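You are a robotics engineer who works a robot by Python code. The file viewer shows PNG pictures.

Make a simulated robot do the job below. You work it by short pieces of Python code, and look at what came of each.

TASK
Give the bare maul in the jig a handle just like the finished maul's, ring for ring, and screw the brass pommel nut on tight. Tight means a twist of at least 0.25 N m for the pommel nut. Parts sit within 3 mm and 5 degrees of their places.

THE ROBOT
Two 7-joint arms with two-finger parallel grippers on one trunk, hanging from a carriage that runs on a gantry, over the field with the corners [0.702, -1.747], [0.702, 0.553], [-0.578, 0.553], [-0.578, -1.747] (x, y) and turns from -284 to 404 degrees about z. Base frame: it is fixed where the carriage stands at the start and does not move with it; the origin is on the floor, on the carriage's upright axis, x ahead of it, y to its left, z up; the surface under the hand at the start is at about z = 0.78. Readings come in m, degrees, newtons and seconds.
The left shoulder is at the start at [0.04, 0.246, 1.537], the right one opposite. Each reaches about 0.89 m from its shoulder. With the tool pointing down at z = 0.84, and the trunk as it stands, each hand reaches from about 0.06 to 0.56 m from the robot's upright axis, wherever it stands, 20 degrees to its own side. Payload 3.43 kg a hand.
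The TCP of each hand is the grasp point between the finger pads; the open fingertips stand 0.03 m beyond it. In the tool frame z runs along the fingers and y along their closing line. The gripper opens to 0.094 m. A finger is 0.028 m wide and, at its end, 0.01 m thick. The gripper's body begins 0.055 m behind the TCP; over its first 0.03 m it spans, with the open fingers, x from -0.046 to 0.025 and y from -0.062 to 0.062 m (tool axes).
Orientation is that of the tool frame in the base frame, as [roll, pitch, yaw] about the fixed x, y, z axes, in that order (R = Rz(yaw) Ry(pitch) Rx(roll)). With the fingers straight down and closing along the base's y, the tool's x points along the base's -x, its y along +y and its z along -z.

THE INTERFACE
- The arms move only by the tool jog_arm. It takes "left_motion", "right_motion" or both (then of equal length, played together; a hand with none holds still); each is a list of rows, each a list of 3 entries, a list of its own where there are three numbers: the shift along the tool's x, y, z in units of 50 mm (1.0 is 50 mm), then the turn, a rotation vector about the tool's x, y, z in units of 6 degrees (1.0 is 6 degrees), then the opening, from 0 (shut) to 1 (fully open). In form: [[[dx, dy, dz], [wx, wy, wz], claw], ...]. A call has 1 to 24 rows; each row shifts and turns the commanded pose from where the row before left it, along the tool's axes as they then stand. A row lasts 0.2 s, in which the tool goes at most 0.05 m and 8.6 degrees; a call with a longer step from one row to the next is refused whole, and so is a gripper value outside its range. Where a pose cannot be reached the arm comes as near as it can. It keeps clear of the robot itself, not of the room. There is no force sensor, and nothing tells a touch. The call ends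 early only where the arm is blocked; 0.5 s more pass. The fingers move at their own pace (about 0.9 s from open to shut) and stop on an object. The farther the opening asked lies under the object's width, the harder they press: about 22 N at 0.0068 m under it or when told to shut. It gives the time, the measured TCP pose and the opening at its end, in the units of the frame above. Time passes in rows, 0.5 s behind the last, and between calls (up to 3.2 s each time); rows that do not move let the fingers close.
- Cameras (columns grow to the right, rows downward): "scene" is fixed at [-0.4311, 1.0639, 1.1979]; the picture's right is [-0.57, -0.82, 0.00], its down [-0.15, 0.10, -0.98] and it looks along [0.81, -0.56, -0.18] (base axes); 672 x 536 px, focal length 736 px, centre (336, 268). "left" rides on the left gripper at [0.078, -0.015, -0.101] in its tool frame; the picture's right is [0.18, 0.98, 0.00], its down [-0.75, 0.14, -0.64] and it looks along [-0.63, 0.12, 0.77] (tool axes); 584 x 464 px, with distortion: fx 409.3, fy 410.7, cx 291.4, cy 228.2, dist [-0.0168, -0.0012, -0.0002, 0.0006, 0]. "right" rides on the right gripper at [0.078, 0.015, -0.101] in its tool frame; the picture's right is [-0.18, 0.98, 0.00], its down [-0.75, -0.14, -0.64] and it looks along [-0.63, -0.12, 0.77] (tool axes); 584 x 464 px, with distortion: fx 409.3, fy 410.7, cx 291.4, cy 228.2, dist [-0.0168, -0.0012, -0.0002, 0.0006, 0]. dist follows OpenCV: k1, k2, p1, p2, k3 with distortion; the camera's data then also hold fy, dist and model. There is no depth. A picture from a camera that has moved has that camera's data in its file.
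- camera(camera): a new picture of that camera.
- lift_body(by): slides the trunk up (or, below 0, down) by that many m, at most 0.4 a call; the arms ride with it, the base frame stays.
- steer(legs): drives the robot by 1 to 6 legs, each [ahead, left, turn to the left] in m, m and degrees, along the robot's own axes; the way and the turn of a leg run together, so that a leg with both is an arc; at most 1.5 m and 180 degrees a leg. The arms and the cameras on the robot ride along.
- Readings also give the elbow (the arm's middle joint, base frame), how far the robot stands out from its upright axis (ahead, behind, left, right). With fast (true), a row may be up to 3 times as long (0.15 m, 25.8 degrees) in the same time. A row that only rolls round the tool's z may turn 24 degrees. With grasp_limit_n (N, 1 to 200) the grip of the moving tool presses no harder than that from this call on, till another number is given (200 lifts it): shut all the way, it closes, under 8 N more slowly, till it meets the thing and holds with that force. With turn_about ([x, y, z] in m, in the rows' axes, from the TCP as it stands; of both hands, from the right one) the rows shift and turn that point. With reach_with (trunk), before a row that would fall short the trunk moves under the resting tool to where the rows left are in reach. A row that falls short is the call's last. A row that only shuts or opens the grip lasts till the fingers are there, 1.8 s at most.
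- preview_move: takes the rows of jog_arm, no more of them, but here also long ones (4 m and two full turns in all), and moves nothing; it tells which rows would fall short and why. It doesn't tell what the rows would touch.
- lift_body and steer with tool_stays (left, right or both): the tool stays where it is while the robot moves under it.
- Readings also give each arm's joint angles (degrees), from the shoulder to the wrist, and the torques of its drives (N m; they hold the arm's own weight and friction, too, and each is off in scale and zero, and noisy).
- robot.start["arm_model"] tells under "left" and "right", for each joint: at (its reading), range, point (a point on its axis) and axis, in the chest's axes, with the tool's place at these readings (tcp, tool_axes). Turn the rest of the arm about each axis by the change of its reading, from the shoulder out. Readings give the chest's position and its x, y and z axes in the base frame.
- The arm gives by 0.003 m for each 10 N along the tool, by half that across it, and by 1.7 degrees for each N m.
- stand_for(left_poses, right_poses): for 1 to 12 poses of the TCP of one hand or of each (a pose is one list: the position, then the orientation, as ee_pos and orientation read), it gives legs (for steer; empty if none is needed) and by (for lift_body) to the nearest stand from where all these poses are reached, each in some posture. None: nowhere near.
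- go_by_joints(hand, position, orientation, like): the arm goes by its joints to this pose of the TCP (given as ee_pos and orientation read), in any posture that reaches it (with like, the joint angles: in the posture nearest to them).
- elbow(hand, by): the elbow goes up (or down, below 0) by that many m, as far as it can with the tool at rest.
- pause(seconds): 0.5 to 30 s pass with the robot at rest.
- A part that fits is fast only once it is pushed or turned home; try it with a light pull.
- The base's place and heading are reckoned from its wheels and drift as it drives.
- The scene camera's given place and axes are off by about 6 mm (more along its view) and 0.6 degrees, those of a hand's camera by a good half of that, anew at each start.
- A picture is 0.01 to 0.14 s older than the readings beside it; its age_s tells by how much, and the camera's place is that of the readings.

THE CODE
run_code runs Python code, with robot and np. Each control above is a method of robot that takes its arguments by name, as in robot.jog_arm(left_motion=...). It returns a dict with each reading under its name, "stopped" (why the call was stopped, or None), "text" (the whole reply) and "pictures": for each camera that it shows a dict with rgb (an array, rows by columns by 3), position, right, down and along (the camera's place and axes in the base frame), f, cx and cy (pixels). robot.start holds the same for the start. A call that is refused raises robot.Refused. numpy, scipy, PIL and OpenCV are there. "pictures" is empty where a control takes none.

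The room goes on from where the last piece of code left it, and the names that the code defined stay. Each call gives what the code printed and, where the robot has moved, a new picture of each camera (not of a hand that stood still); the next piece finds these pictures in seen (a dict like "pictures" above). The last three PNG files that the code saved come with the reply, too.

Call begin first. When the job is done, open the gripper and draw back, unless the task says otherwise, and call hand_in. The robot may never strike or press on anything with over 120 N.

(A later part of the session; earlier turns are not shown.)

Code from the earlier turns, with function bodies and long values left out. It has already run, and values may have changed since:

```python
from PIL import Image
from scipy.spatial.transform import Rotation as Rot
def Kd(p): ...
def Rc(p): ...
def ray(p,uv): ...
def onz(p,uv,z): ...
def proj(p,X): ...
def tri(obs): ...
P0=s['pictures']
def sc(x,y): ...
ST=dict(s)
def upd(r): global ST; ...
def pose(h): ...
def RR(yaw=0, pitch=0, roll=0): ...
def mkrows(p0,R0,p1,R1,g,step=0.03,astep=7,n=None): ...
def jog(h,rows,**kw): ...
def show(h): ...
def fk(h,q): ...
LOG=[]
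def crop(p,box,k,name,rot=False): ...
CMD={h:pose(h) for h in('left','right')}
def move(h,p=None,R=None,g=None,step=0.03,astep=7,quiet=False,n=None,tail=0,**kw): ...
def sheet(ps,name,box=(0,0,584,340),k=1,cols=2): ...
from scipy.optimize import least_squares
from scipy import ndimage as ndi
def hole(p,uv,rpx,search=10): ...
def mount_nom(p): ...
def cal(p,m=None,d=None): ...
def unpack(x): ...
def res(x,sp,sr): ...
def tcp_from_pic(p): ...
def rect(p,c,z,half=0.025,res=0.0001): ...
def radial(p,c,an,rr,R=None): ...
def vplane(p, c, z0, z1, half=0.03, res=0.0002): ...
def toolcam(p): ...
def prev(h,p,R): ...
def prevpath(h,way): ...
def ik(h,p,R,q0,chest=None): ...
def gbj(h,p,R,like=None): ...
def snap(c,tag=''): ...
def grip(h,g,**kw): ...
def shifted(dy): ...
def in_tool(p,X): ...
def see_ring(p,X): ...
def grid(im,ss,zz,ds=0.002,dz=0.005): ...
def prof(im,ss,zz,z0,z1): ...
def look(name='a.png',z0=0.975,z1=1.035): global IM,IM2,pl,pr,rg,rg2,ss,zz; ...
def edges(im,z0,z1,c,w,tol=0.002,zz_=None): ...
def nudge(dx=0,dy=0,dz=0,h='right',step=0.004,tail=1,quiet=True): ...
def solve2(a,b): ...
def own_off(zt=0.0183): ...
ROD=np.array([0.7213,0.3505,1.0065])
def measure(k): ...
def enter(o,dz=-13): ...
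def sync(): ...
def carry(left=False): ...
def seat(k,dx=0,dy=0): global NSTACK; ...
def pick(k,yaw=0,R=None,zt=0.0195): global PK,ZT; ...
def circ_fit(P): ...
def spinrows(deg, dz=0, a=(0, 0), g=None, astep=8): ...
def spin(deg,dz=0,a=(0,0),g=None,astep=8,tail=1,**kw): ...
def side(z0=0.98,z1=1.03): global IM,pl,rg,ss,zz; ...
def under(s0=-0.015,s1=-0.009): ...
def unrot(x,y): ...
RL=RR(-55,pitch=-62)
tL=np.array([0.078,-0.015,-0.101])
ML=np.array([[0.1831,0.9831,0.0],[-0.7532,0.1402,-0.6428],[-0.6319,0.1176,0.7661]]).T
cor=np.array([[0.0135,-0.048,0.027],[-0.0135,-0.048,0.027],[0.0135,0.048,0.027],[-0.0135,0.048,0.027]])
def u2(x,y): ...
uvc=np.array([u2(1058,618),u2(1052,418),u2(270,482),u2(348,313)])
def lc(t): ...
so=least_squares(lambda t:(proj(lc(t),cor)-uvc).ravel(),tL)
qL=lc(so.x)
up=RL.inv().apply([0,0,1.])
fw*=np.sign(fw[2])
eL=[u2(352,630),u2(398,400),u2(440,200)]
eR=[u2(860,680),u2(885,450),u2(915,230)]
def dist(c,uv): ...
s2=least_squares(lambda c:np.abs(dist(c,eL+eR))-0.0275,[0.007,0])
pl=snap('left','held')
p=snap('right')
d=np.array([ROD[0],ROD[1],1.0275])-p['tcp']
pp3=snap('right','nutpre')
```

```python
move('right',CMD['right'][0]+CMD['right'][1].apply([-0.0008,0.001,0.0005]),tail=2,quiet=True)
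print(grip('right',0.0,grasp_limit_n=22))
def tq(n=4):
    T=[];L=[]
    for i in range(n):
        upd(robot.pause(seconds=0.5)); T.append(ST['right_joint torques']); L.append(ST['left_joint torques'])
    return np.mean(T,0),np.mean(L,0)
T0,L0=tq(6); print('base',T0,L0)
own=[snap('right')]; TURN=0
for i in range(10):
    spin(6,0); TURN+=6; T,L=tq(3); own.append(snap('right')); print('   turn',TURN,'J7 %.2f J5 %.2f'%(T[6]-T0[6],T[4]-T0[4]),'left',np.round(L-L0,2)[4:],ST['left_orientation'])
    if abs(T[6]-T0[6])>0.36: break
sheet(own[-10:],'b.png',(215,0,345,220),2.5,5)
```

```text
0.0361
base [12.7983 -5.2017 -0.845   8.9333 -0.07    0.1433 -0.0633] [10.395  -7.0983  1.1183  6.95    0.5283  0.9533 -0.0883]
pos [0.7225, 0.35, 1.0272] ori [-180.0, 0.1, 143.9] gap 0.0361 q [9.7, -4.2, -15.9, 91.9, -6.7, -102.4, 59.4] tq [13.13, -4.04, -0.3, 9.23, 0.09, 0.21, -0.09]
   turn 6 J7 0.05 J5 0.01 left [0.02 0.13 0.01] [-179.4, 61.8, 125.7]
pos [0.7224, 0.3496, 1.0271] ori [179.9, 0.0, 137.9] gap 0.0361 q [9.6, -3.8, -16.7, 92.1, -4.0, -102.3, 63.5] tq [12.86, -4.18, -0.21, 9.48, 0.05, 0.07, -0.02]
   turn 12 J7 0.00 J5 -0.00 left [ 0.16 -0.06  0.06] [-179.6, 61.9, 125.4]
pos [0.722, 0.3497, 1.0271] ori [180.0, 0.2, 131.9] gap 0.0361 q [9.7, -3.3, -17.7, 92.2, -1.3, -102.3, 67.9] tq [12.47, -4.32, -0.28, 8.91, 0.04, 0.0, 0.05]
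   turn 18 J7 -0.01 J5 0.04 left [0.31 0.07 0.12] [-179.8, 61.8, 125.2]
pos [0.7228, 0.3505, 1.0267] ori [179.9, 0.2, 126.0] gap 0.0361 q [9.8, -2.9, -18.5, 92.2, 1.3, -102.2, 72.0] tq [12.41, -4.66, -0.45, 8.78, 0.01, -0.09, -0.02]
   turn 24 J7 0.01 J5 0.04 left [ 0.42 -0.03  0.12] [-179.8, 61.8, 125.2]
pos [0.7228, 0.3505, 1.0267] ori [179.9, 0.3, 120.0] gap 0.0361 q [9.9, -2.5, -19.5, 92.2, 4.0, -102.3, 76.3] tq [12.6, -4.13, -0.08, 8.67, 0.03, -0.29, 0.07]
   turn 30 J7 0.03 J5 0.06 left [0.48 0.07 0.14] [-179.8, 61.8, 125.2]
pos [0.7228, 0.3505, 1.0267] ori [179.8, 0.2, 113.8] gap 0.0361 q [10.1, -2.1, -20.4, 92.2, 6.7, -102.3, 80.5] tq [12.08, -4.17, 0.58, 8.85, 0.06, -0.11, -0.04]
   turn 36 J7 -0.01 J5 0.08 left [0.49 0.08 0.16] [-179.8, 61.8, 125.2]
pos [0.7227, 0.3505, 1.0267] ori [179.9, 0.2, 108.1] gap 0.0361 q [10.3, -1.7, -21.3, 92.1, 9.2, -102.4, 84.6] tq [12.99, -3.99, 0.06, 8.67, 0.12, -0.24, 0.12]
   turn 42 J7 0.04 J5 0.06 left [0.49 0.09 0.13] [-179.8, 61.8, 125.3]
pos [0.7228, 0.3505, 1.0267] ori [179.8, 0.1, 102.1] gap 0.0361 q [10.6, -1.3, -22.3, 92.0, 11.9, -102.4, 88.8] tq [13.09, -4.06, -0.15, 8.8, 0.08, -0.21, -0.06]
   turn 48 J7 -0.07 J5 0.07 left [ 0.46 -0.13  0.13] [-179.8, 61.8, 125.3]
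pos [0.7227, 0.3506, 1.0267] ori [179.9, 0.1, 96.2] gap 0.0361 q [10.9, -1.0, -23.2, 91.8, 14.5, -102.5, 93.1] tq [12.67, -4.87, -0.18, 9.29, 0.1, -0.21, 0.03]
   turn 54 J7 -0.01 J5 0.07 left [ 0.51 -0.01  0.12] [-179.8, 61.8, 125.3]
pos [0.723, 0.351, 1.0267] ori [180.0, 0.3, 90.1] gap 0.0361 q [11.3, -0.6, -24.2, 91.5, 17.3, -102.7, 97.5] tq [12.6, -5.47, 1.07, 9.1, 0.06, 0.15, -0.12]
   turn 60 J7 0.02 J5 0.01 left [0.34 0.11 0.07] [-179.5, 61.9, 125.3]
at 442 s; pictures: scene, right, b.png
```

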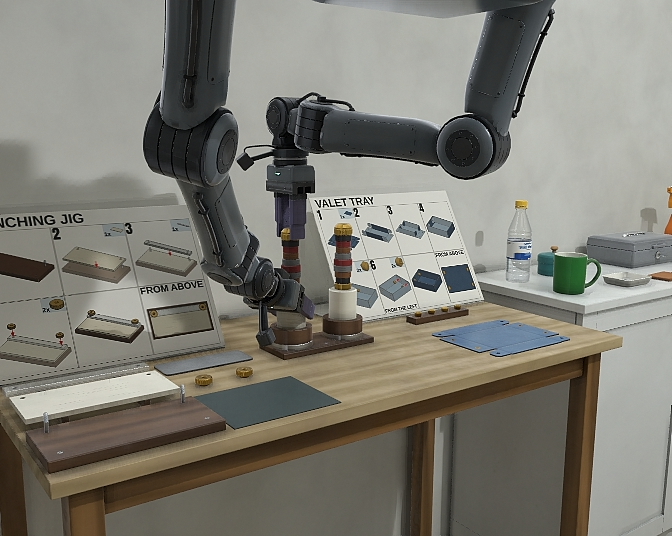

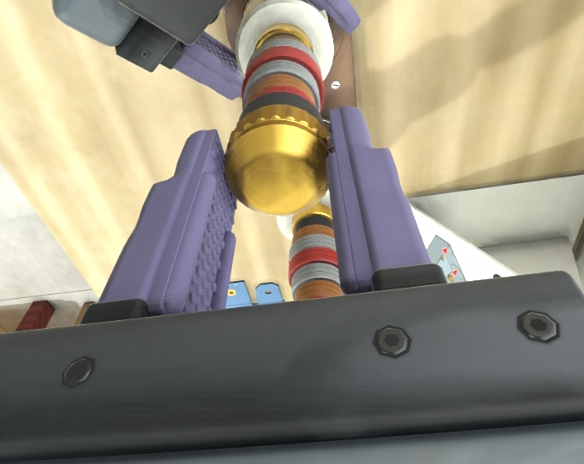

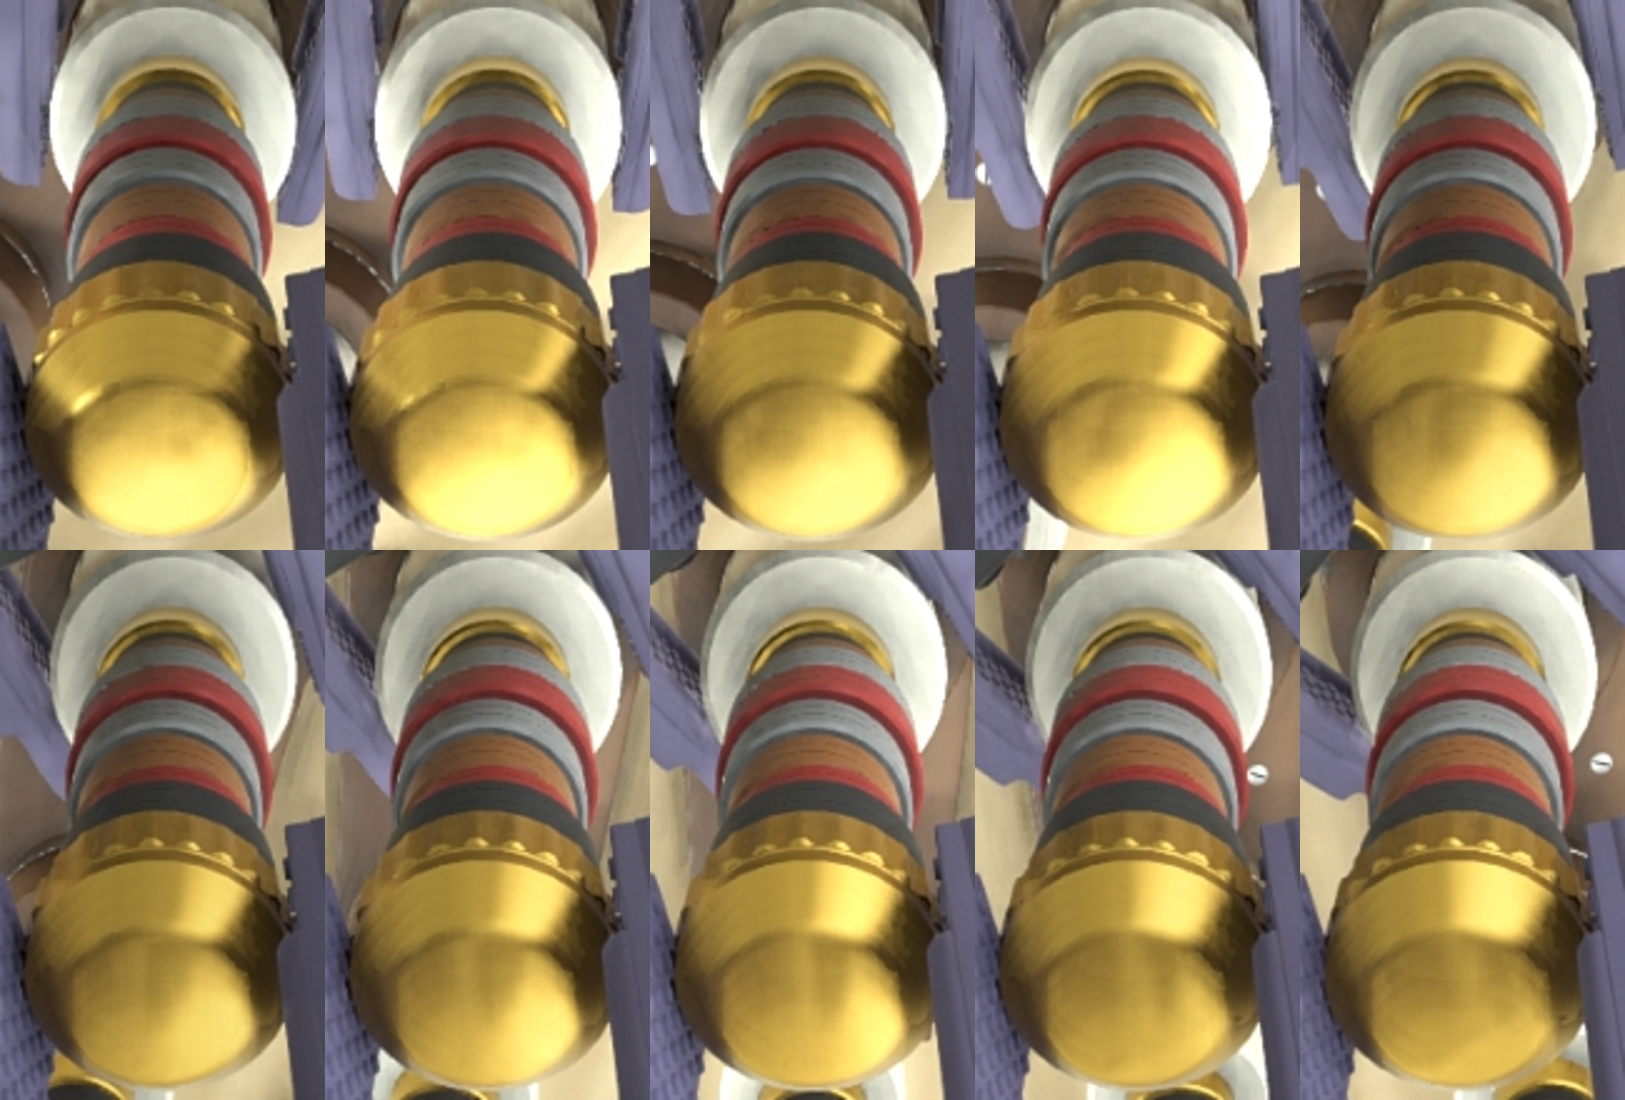

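```python
sd=[p for p in LOG if p['tag']=='sd']
print(len(sd))
ims=[]
for p in [sd[-10],sd[-7],sd[-5],sd[-4],sd[-3],sd[-2],sd[-1]]:
    im,s_,z_,_=vplane(p,ROD,0.925,1.025,0.025,0.0002); ims.append(im); print(p['i'],p['position'])
Image.fromarray(np.hstack(ims)).save('a.png')
sc_=[P0['scene']]+[p for p in LOG if p['cam']=='scene']+[snap('scene')]
sheet(sc_,'b.png',(255,300,375,365),7,2)
pl=snap('left','held2'); old=[p for p in LOG if p['tag']=='held'][0]
sheet([old,pl],'c.png',(170,0,470,320),3,2)
```

```text
35
225 [0.659  0.6195 1.0103]
233 [0.6587 0.6196 1.0103]
240 [0.6586 0.6197 1.0102]
241 [0.6588 0.6195 1.01  ]
242 [0.659  0.6195 1.0101]
243 [0.6589 0.6195 1.0101]
261 [0.6566 0.6197 1.009 ]
at 442 s; pictures: a.png, b.png, c.png
```

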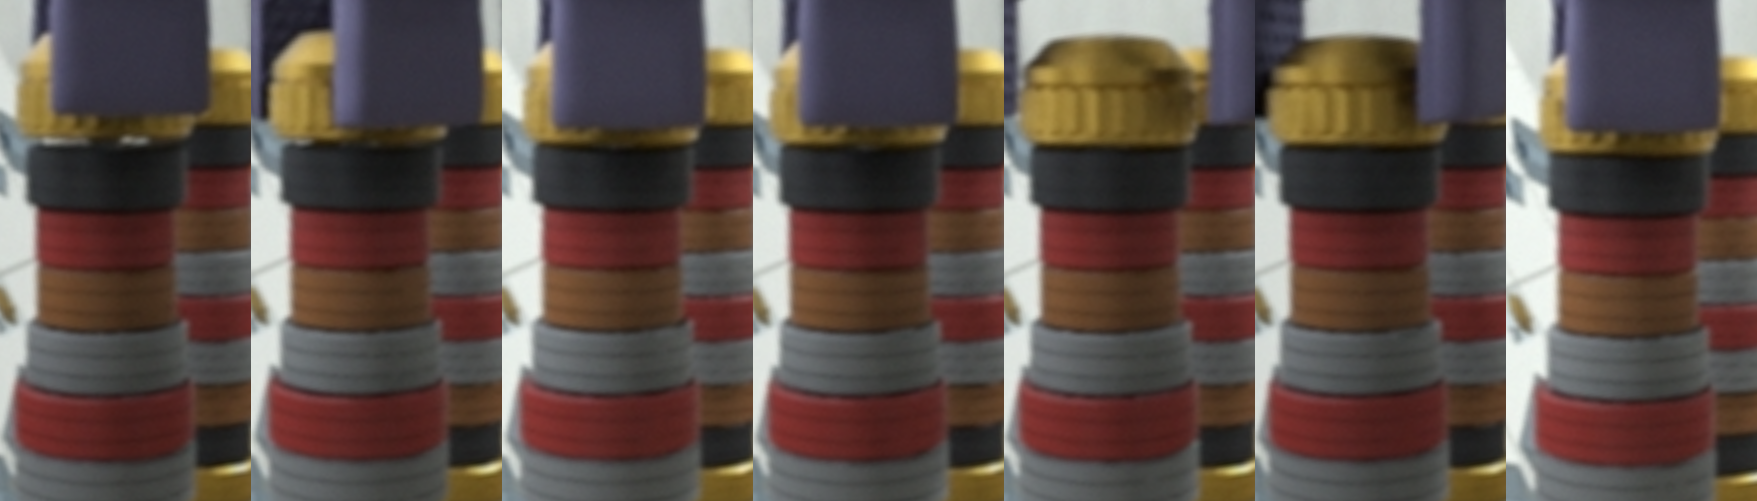

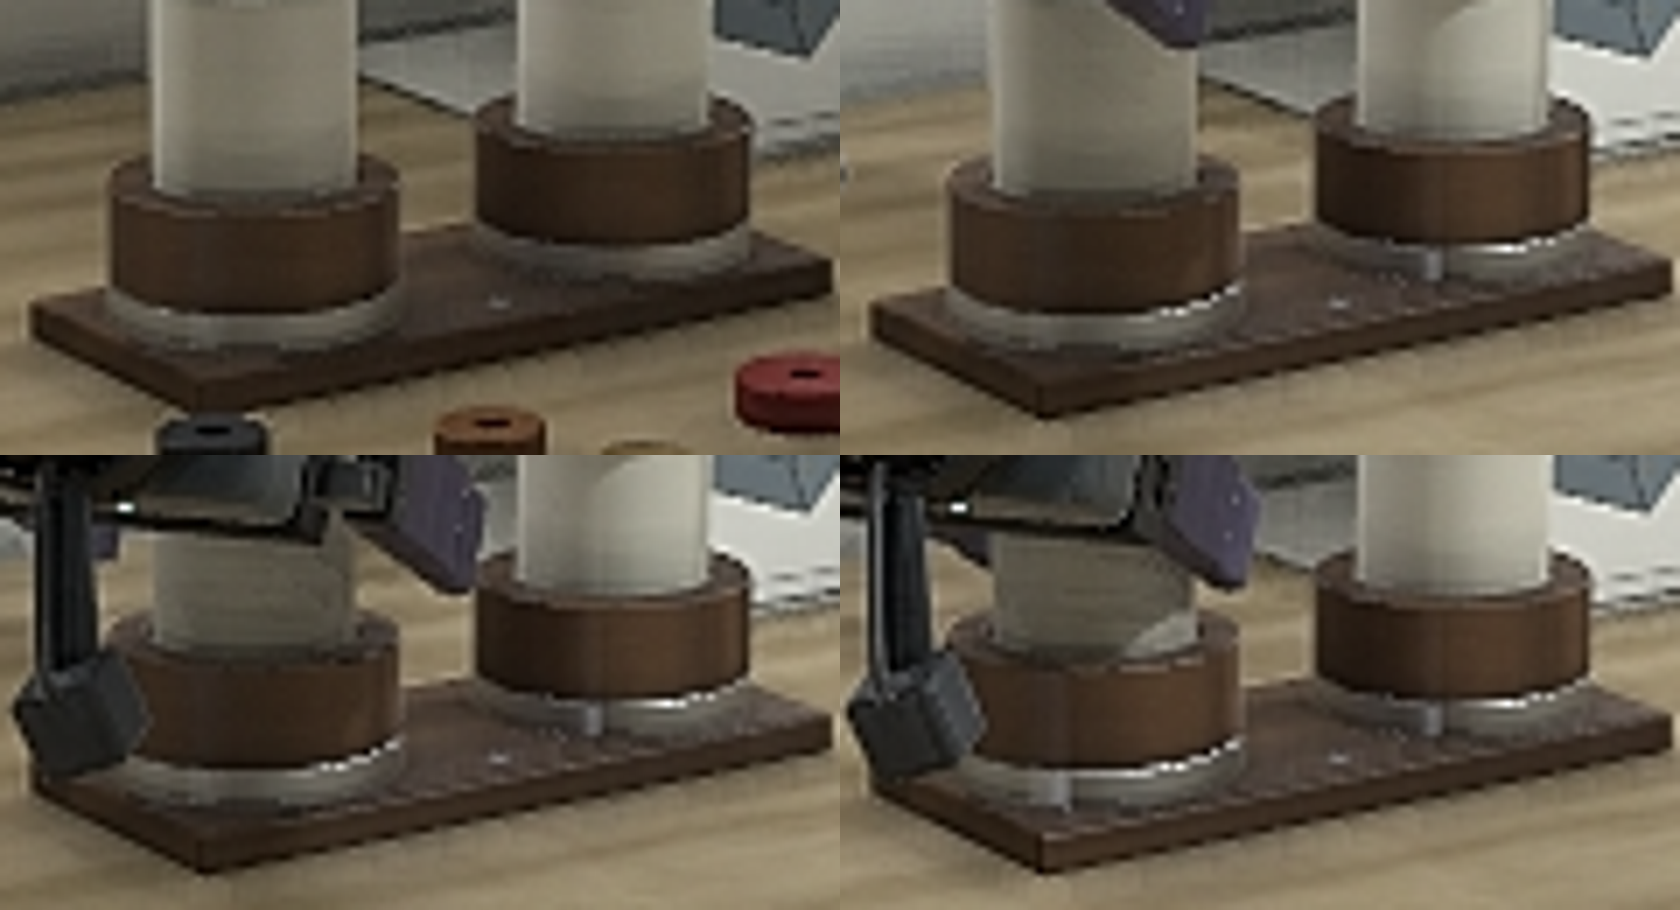

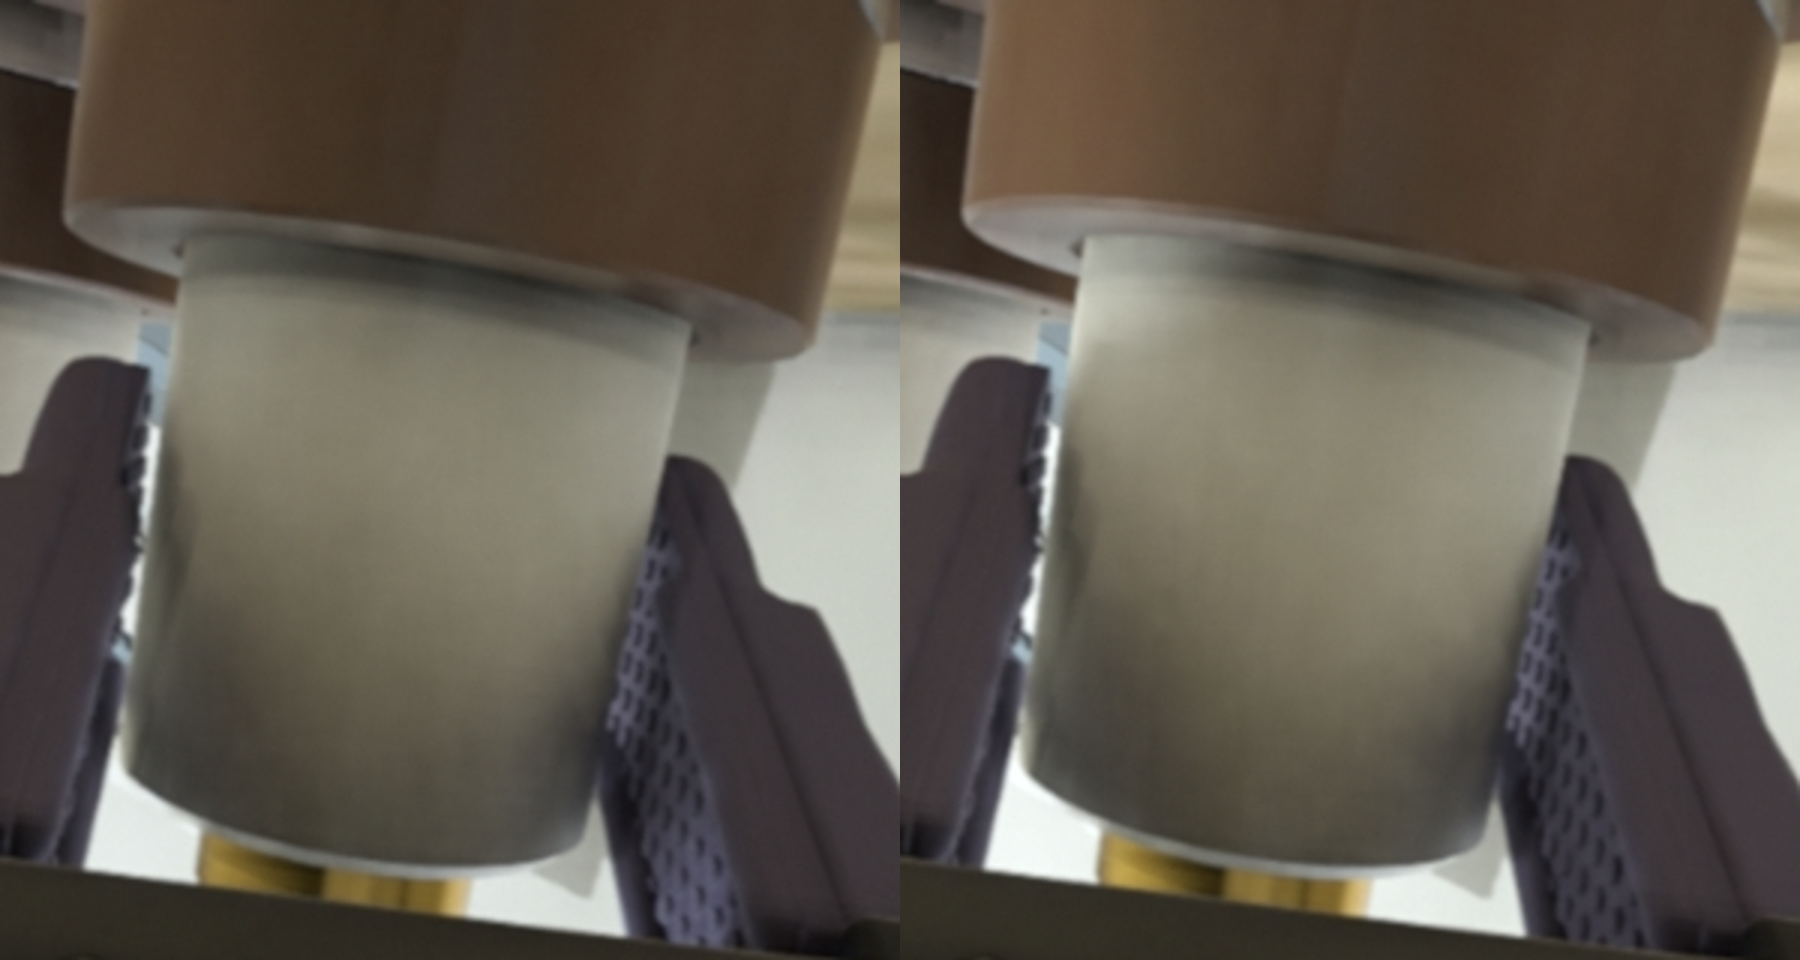

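```python
for i in range(8):
    spin(8,-0.03,tail=0); TURN+=8; t_first=ST['right_joint torques'][6]; T,L=tq(2); own.append(snap('right')); print('   turn',TURN,'first %.2f J7 %.2f J5 %.2f'%(t_first-T0[6],T[6]-T0[6],T[4]-T0[4]),'left',np.round(L-L0,2)[4:],ST['left_orientation'])
    if abs(T[6]-T0[6])>0.36: break
sheet(own[-10:],'b.png',(215,0,345,220),2.5,5)
```

```text
pos [0.7228, 0.3508, 1.0266] ori [179.9, 0.4, 81.9] gap 0.0361 q [11.6, -0.2, -25.4, 91.3, 20.9, -102.8, 103.2] tq [12.73, -3.91, 0.23, 9.07, 0.09, -0.16, 0.03]
   turn 68 first 0.09 J7 0.02 J5 -0.02 left [0.36 0.02 0.11] [-179.7, 61.8, 125.4]
pos [0.723, 0.3505, 1.0266] ori [-179.9, 0.4, 74.0] gap 0.0361 q [12.1, 0.2, -26.4, 90.9, 24.3, -103.1, 108.6] tq [13.41, -4.48, 1.07, 8.72, 0.03, 0.09, -0.04]
   turn 76 first 0.02 J7 0.03 J5 0.01 left [ 0.27 -0.02  0.15] [-179.7, 61.8, 125.3]
pos [0.7232, 0.3508, 1.0266] ori [-180.0, 0.1, 66.0] gap 0.0361 q [12.2, 0.1, -26.4, 91.1, 24.4, -103.3, 116.4] tq [15.16, -5.18, 1.57, 10.05, -0.09, 0.2, -0.16]
   turn 84 first -0.10 J7 0.03 J5 0.06 left [-0.01  0.11  0.02] [-179.4, 61.8, 125.4]
pos [0.7224, 0.3511, 1.0281] ori [-179.9, 0.2, 57.9] gap 0.0361 q [12.8, 0.6, -27.7, 90.7, 28.0, -103.5, 122.2] tq [15.16, -4.78, 1.01, 10.02, 0.1, 0.07, -0.07]
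   turn 92 first -0.01 J7 0.01 J5 0.05 left [ 0.01 -0.15 -0.  ] [-179.3, 61.9, 125.7]
pos [0.722, 0.3509, 1.0281] ori [-180.0, 0.2, 49.9] gap 0.0361 q [13.2, 1.0, -28.9, 90.5, 31.5, -103.7, 127.9] tq [15.52, -4.89, 1.41, 9.97, 0.12, -0.11, 0.08]
   turn 100 first 0.14 J7 0.04 J5 0.12 left [0.19 0.08 0.04] [-179.5, 61.7, 125.4]
pos [0.7222, 0.3509, 1.0281] ori [-180.0, 0.2, 42.3] gap 0.0361 q [13.8, 1.4, -30.0, 90.0, 34.8, -103.9, 133.2] tq [14.36, -6.21, 0.42, 10.11, 0.04, 0.08, 0.03]
   turn 108 first 0.09 J7 -0.06 J5 0.04 left [ 0.01 -0.16  0.04] [-179.4, 61.8, 125.5]
pos [0.7222, 0.3506, 1.028] ori [180.0, 0.1, 34.0] gap 0.0361 q [14.2, 1.7, -31.0, 89.7, 38.4, -104.1, 138.9] tq [17.12, -4.23, 2.05, 10.88, 0.16, 0.04, 0.04]
   turn 116 first 0.10 J7 -0.07 J5 0.10 left [-0.   -0.21  0.04] [-179.5, 61.8, 125.4]
pos [0.7219, 0.3507, 1.028] ori [180.0, -0.1, 25.9] gap 0.0361 q [14.8, 2.1, -32.3, 89.3, 41.9, -104.3, 144.6] tq [15.5, -4.18, 1.6, 10.22, 0.16, -0.07, 0.05]
   turn 124 first 0.11 J7 0.04 J5 0.15 left [ 0.23 -0.13  0.1 ] [-179.7, 61.8, 125.4]
at 455 s; pictures: scene, right, b.png
```

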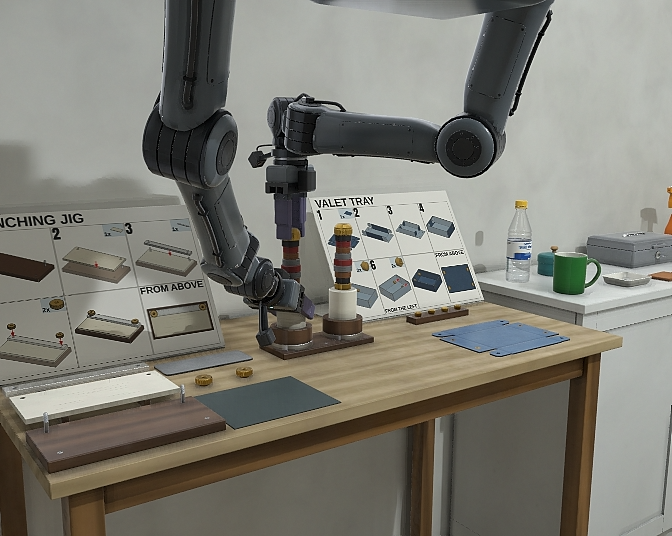

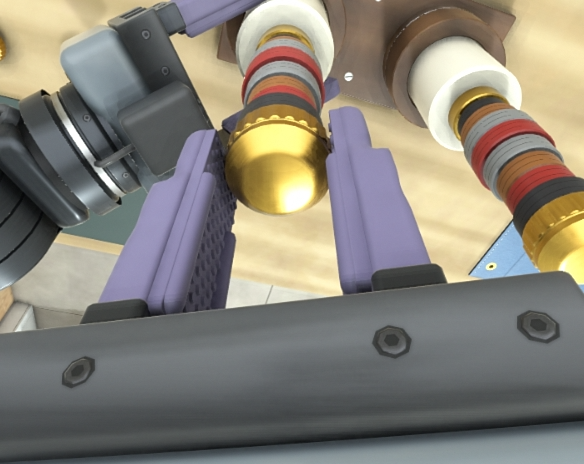

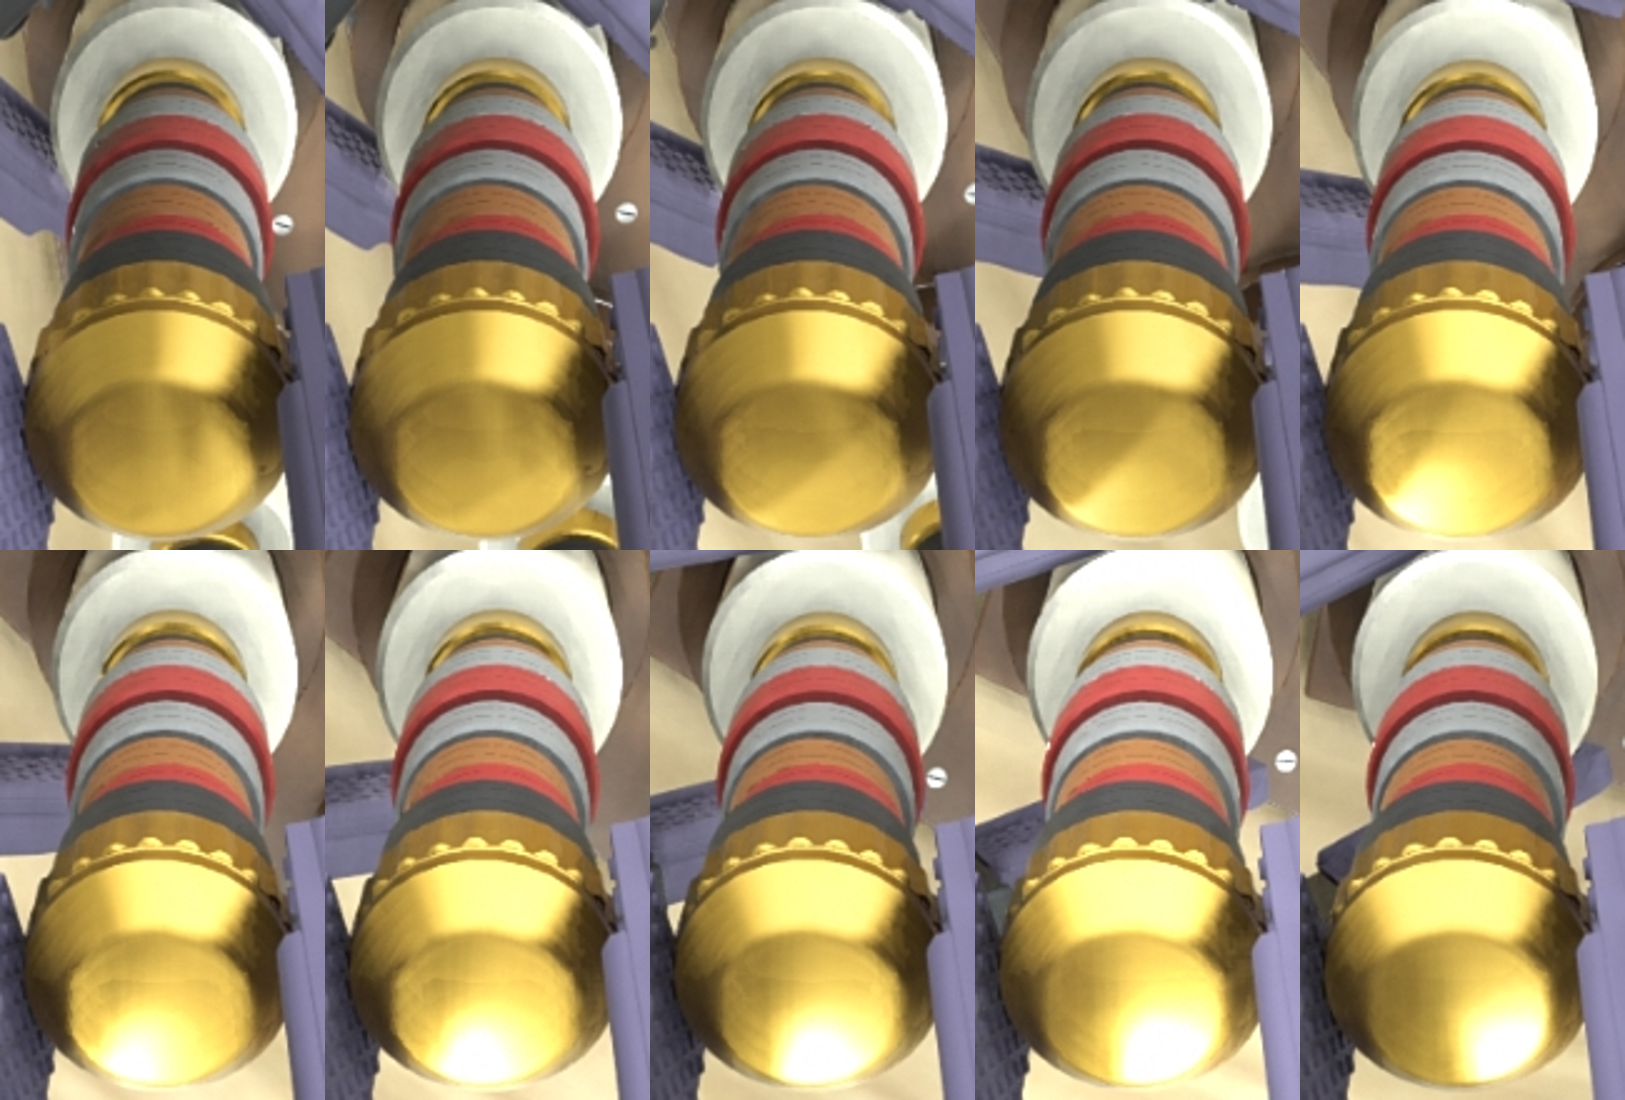

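```python
print(grip('right',0.6))
nudge(0,0,32,step=0.01)
spin(-124,0)
move('right',[0.66,0.31,1.06],RR(-30),quiet=True)
move('right',[0.60,0.27,1.02],RR(0,pitch=-20),g=1.0,quiet=True,tail=1); sync()
SV=(np.array([0.625,0.295,1.0]),RR(0,pitch=-55))
prevpath('right',[SV])
move('right',*SV,tail=2)
psv=snap('right','sv'); crop(psv,(130,60,450,300),4,'a.png',True); print(cal(psv)['position'])
```

```text
0.0569
pos [0.7228, 0.351, 1.0595] ori [180.0, 0.2, 149.9] gap 0.0569 q [10.5, -5.1, -15.2, 96.1, -7.2, -107.6, 53.3] tq [14.09, -5.12, 0.0, 8.79, -0.1, 0.03, -0.11]
3 every row is in reach
right t 466.2 pos [0.6246, 0.2962, 1.0014] ori [-179.8, 55.0, -179.9] gap 0.0936 q [7.3, 38.9, -80.7, 110.1, 64.7, -42.8, 25.9]
   err mm [-0.4  1.2  1.4] deg [-0.1147 -0.0001 -0.0638] chest [0.2533, 0.4518, 1.4967]
[0.5042 0.3127 1.0008]
at 466 s; pictures: scene, right, a.png
```

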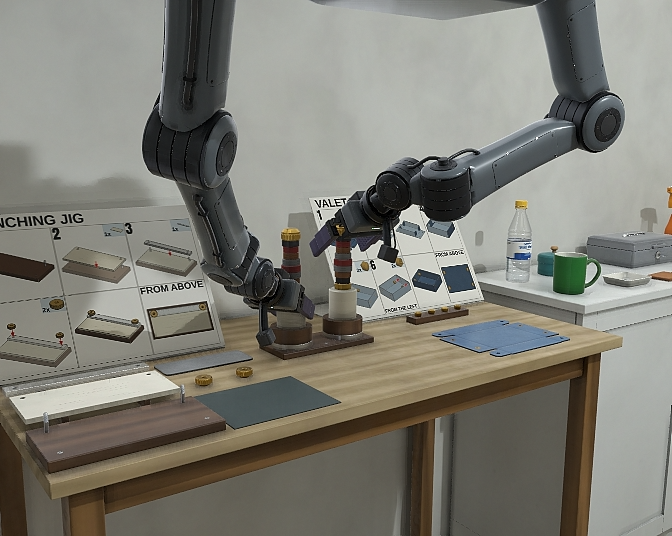

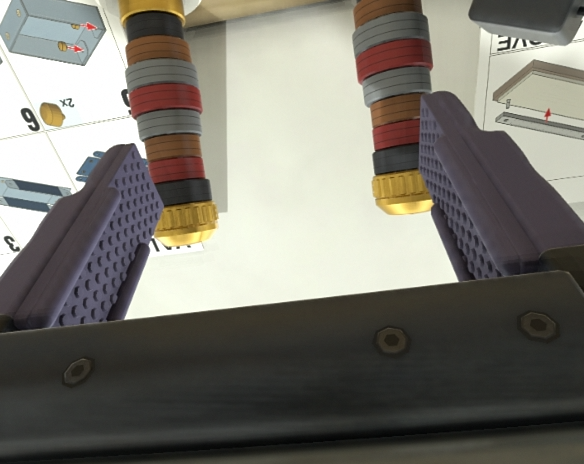

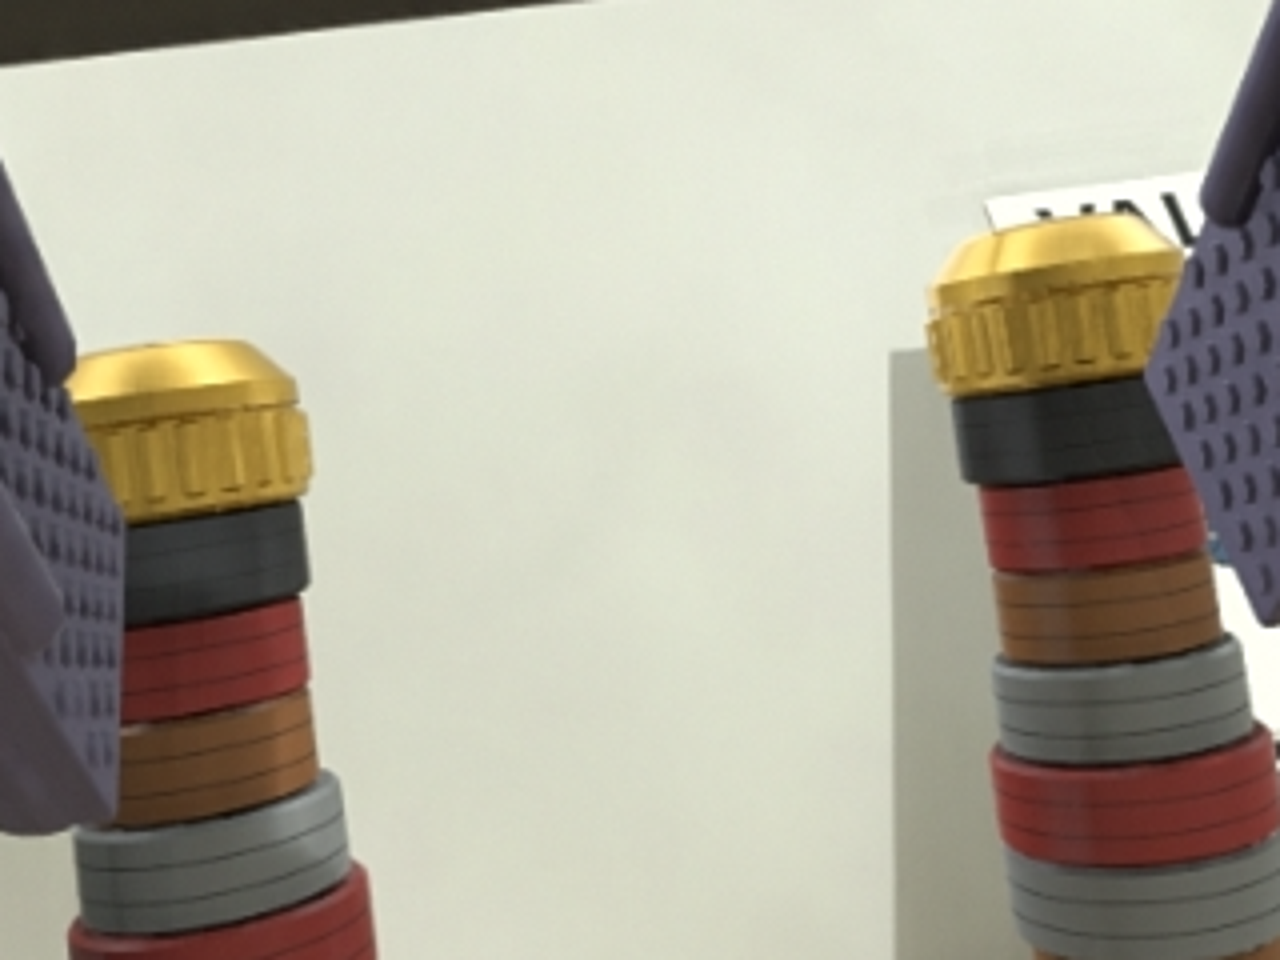

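```python
FIN=np.array([0.7213,0.2325,1.0])
def compare(p,name):
    q=cal(p); a,s_,z_,_=vplane(q,ROD,0.93,1.025,0.025,0.0001); b,_,_,_=vplane(q,FIN,0.93,1.025,0.025,0.0001)
    Image.fromarray(np.hstack([grid(a,s_,z_),grid(b,s_,z_)])).save(name)
    for im,c in((a,0.003),(b,-0.003)):
        pf=im[:,np.abs(s_-c)<0.003].astype(float).mean(1); d=np.linalg.norm(ndi.gaussian_filter1d(pf,3,axis=0,order=1),axis=1)
        from scipy.signal import find_peaks
        i,_=find_peaks(d,height=2.5,distance=15); print(np.round(z_[i]*1000,1))
compare(psv,'a.png')
```

```text
[1018.2 1012.1 1008.9  998.7  996.6  994.9  982.2  971.2  962.   957.1  952.9  948.6  944.7  931.3]
[1023.  1018.7 1012.7 1009.5  998.4  996.5  982.9  972.   958.1  949.5  944.5  931.4]
at 466 s; pictures: a.png
```

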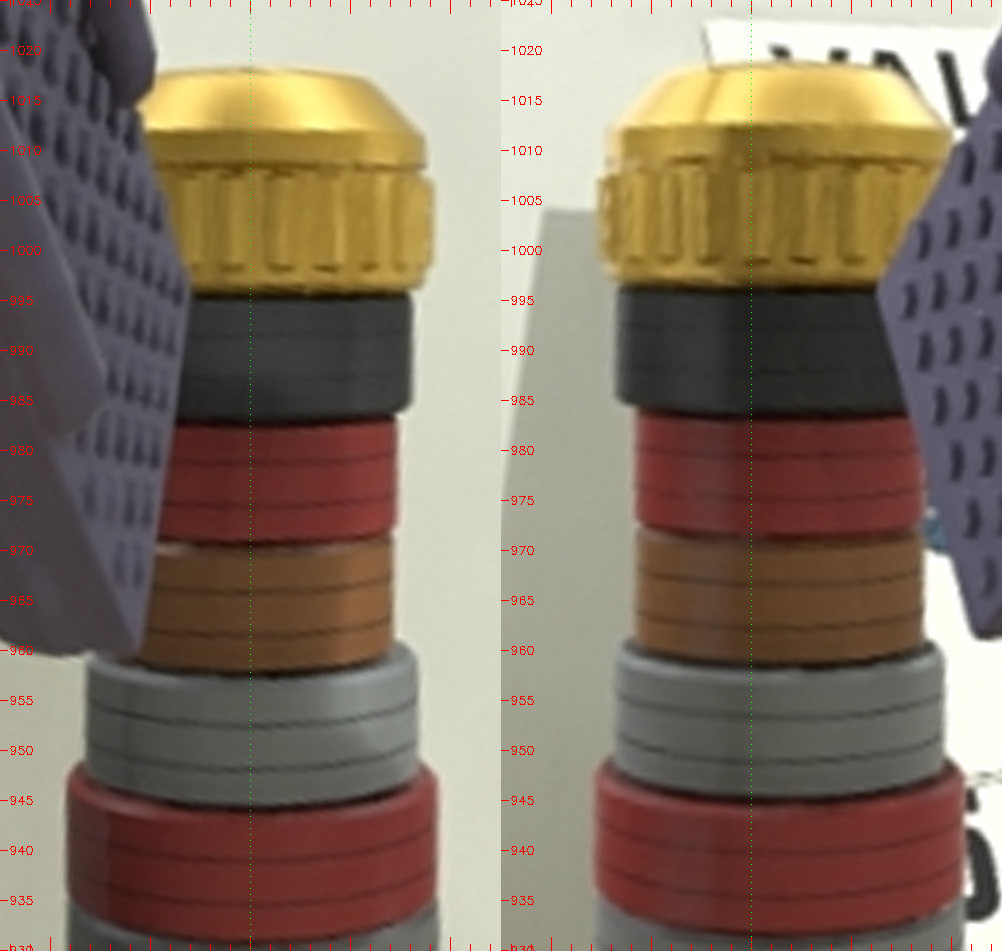

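```python
def to_nut():
    move('right',[0.60,0.27,1.02],RR(0,pitch=-20),quiet=True)
    move('right',[0.66,0.31,1.062],RR(-30),g=0.6,quiet=True,tail=1); sync()
    move('right',[ROD[0],ROD[1],1.062],RR(-30),step=0.02,tail=1,quiet=True)
    p=snap('right'); d=np.array([ROD[0]+0.0005,ROD[1],1.036])-p['tcp']; nudge(*(d*1000),step=0.008,tail=1)
    p=snap('right'); d=np.array([ROD[0]+0.0005,ROD[1],1.027])-p['tcp']; nudge(*(d*1000),step=0.004,tail=2,quiet=False)
to_nut()
pp3=snap('right','nutpre'); crop(pp3,(200,100,360,250),6,'a.png'); print(pp3['tcp'],ST['left_finger_gap'])
```

```text
right t 472.7 pos [0.7221, 0.3512, 1.0266] ori [-179.8, 0.2, 150.2] gap 0.0568 q [9.7, -4.9, -14.4, 91.8, -11.5, -102.7, 56.6]
   err mm [-0.3603 -0.356  -0.3453] deg [-0.2731 -0.0737  0.1997] chest [0.2533, 0.4518, 1.4973]
[0.723  0.3512 1.0263] 0.0585
at 473 s; pictures: scene, right, a.png
```

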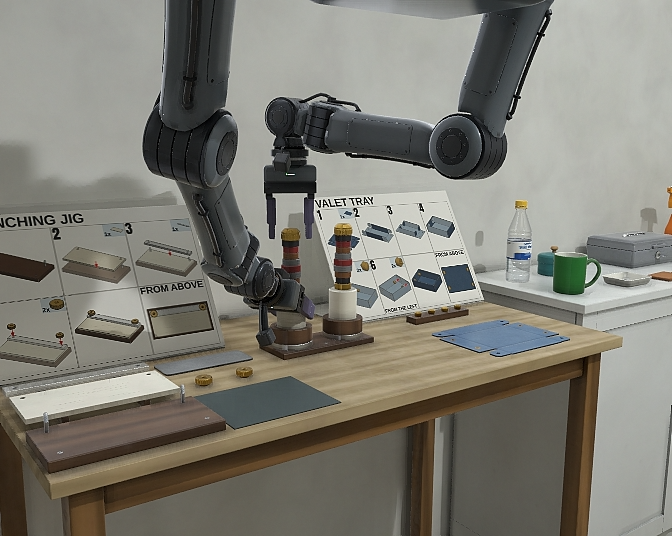

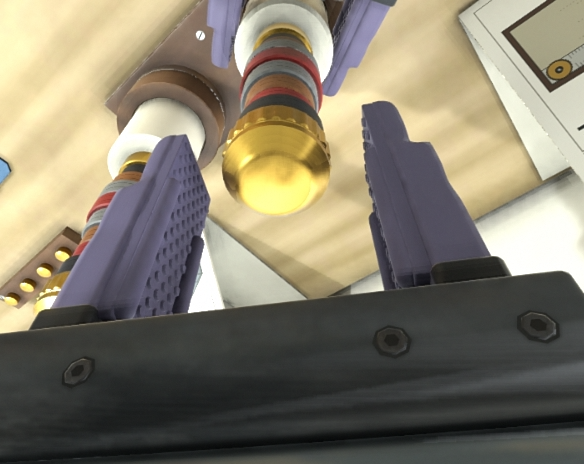

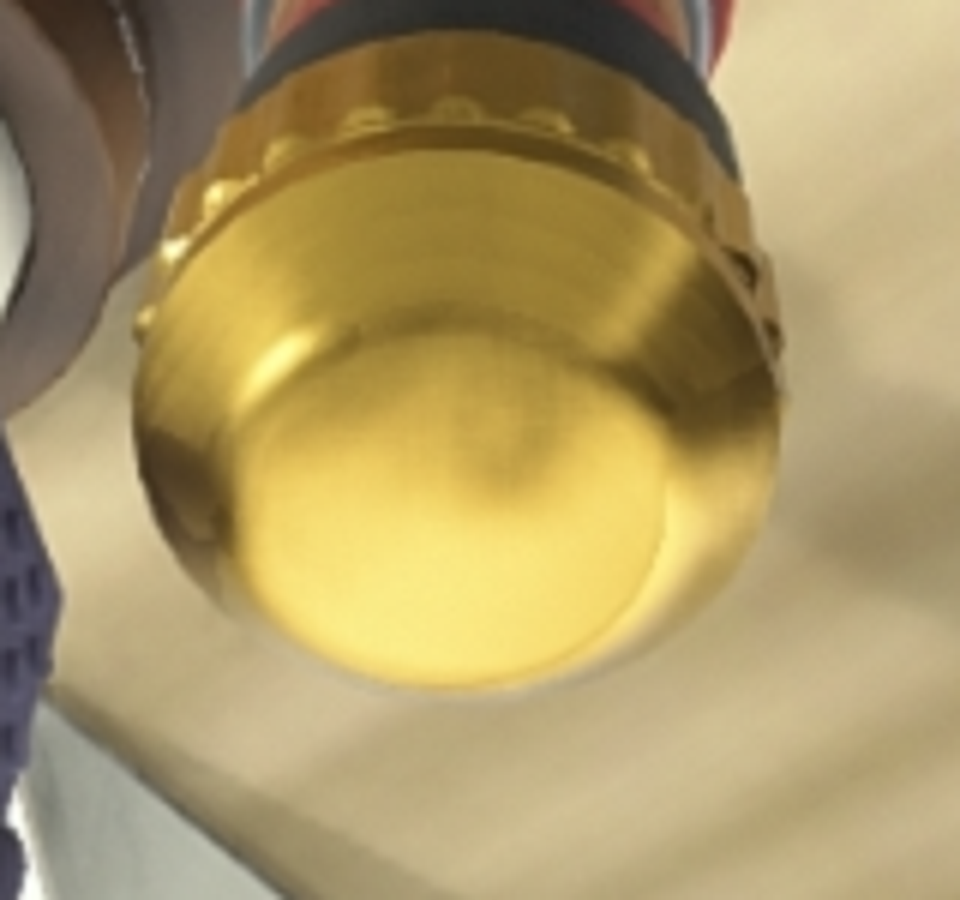

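```python
move('right',CMD['right'][0]+CMD['right'][1].apply([0.0003,-0.0006,0.0]),tail=1,quiet=True)
print(grip('right',0.0,grasp_limit_n=22))
T0,L0=tq(6); print('base',T0,L0)
own=[snap('right')]; TURN=0; lefts=[snap('left')]
for i in range(15):
    spin(8,-0.03,tail=0); TURN+=8; t_first=ST['right_joint torques'][6]; T,L=tq(2); own.append(snap('right')); print('   turn',TURN,'first %.2f J7 %.2f J5 %.2f'%(t_first-T0[6],T[6]-T0[6],T[4]-T0[4]),'left',np.round(L-L0,2)[4:],ST['left_orientation'])
    if abs(T[6]-T0[6])>0.33: break
sheet(own[-10:],'b.png',(215,0,345,220),2.5,5)
```

```text
0.0343
base [12.5517 -4.5667 -0.3483  8.6917 -0.0667 -0.16   -0.0617] [10.7183 -6.2733  1.5733  7.0433  0.8617  1.0417  0.05  ]
pos [0.7218, 0.3507, 1.0273] ori [-179.7, 0.2, 142.2] gap 0.0343 q [9.7, -4.3, -15.7, 91.9, -7.9, -102.6, 62.2] tq [12.29, -5.28, 0.23, 8.93, 0.12, 0.27, -0.07]
   turn 8 first -0.01 J7 -0.12 J5 -0.01 left [-0.13  0.04  0.02] [-179.7, 61.7, 125.2]
pos [0.7216, 0.3505, 1.0272] ori [-179.8, 0.3, 134.1] gap 0.0343 q [9.8, -3.7, -16.8, 92.0, -4.3, -102.6, 67.8] tq [12.23, -4.3, -0.25, 9.22, 0.21, 0.12, 0.07]
   turn 16 first 0.13 J7 0.06 J5 0.02 left [-0.08 -0.02 -0.02] [-179.6, 61.8, 125.3]
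pos [0.7222, 0.3506, 1.0262] ori [-180.0, 0.3, 125.9] gap 0.0343 q [9.9, -3.1, -18.1, 92.2, -0.7, -102.5, 73.6] tq [13.89, -4.92, 0.29, 10.34, -0.02, -0.13, -0.04]
   turn 24 first 0.02 J7 0.08 J5 0.02 left [-0.12  0.12  0.03] [-179.9, 61.9, 125.1]
pos [0.7221, 0.3506, 1.0262] ori [-179.9, 0.3, 118.0] gap 0.0343 q [10.0, -2.6, -19.4, 92.2, 2.9, -102.6, 79.2] tq [13.68, -5.12, 0.65, 10.39, 0.17, -0.15, -0.01]
   turn 32 first 0.05 J7 -0.00 J5 0.05 left [0.   0.09 0.02] [-179.8, 61.8, 125.1]
pos [0.7221, 0.351, 1.0262] ori [-179.8, 0.3, 110.0] gap 0.0343 q [10.4, -2.1, -20.6, 92.0, 6.4, -102.7, 84.9] tq [15.71, -5.17, 0.38, 10.7, 0.12, -0.17, 0.04]
   turn 40 first 0.10 J7 0.09 J5 0.08 left [-0.31 -0.08  0.01] [-179.7, 61.8, 125.2]
pos [0.7225, 0.3501, 1.0262] ori [-179.9, 0.1, 102.0] gap 0.0343 q [10.6, -1.7, -21.4, 91.9, 9.9, -102.7, 90.2] tq [16.04, -4.81, 0.3, 10.79, 0.1, 0.01, 0.03]
   turn 48 first 0.09 J7 0.07 J5 0.09 left [-0.35 -0.12 -0.1 ] [-179.5, 61.8, 125.4]
pos [0.722, 0.3522, 1.0268] ori [-179.9, 0.1, 94.0] gap 0.0343 q [11.0, -1.2, -22.9, 91.7, 13.5, -102.8, 96.1] tq [15.47, -5.94, 1.1, 11.52, 0.14, 0.1, 0.01]
   turn 56 first 0.07 J7 0.03 J5 0.11 left [-0.53 -0.14 -0.11] [-179.4, 61.9, 125.5]
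pos [0.7209, 0.3515, 1.0259] ori [-179.9, 0.1, 86.1] gap 0.0343 q [11.3, -0.9, -23.8, 91.5, 17.0, -102.9, 101.4] tq [15.72, -5.06, 0.95, 11.34, 0.17, 0.16, 0.03]
   turn 64 first 0.09 J7 0.08 J5 0.07 left [-0.41 -0.2  -0.12] [-179.4, 61.8, 125.5]
pos [0.7204, 0.3515, 1.0258] ori [-180.0, -0.1, 78.1] gap 0.0344 q [11.5, -0.4, -25.1, 91.5, 20.5, -102.9, 107.0] tq [15.6, -4.83, 0.81, 11.54, 0.16, -0.01, 0.15]
   turn 72 first 0.21 J7 0.07 J5 0.13 left [-0.2  -0.17 -0.02] [-179.6, 61.7, 125.3]
pos [0.7206, 0.3512, 1.0258] ori [179.9, 0.0, 70.1] gap 0.0341 q [11.9, 0.0, -26.1, 91.2, 23.9, -103.1, 112.5] tq [16.14, -4.28, 1.32, 11.37, 0.22, 0.1, 0.09]
   turn 80 first 0.15 J7 0.11 J5 0.13 left [-0.26 -0.15 -0.03] [-179.6, 61.7, 125.3]
pos [0.7209, 0.3513, 1.0269] ori [-179.9, -0.1, 62.2] gap 0.0341 q [12.4, 0.4, -27.1, 90.9, 27.4, -103.2, 118.0] tq [15.92, -4.16, 1.27, 11.94, 0.17, 0.17, 0.1]
   turn 88 first 0.16 J7 0.05 J5 0.15 left [-0.21 -0.26 -0.02] [-179.6, 61.8, 125.1]
pos [0.7209, 0.3511, 1.0269] ori [-180.0, -0.1, 54.3] gap 0.0341 q [12.8, 0.7, -28.2, 90.6, 30.8, -103.4, 123.5] tq [16.73, -4.51, 1.87, 11.59, 0.3, 0.17, 0.12]
   turn 96 first 0.18 J7 0.06 J5 0.18 left [-0.15 -0.26 -0.01] [-179.7, 61.8, 125.2]
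pos [0.7208, 0.3514, 1.0269] ori [-179.8, -0.2, 46.4] gap 0.0341 q [13.3, 1.1, -29.4, 90.3, 34.3, -103.5, 129.1] tq [14.66, -4.37, 1.32, 10.88, 0.2, 0.11, 0.16]
   turn 104 first 0.22 J7 0.10 J5 0.10 left [-0.1  -0.07  0.01] [-179.7, 61.8, 125.2]
pos [0.7208, 0.3515, 1.0268] ori [-179.9, 0.1, 38.5] gap 0.034 q [14.1, 1.5, -30.8, 89.7, 37.7, -104.0, 134.9] tq [15.35, -5.56, 2.1, 9.95, 0.17, 0.05, 0.16]
   turn 112 first 0.22 J7 0.06 J5 0.17 left [-0.28 -0.02 -0.09] [-179.4, 61.8, 125.3]
pos [0.7213, 0.3515, 1.0269] ori [-179.8, 0.3, 30.6] gap 0.034 q [14.7, 1.8, -31.8, 89.1, 41.1, -104.4, 140.4] tq [15.45, -4.33, 1.39, 9.55, 0.32, 0.21, 0.17]
   turn 120 first 0.23 J7 0.04 J5 0.14 left [-0.3  -0.21 -0.08] [-179.4, 61.8, 125.4]
at 501 s; pictures: scene, right, b.png
```

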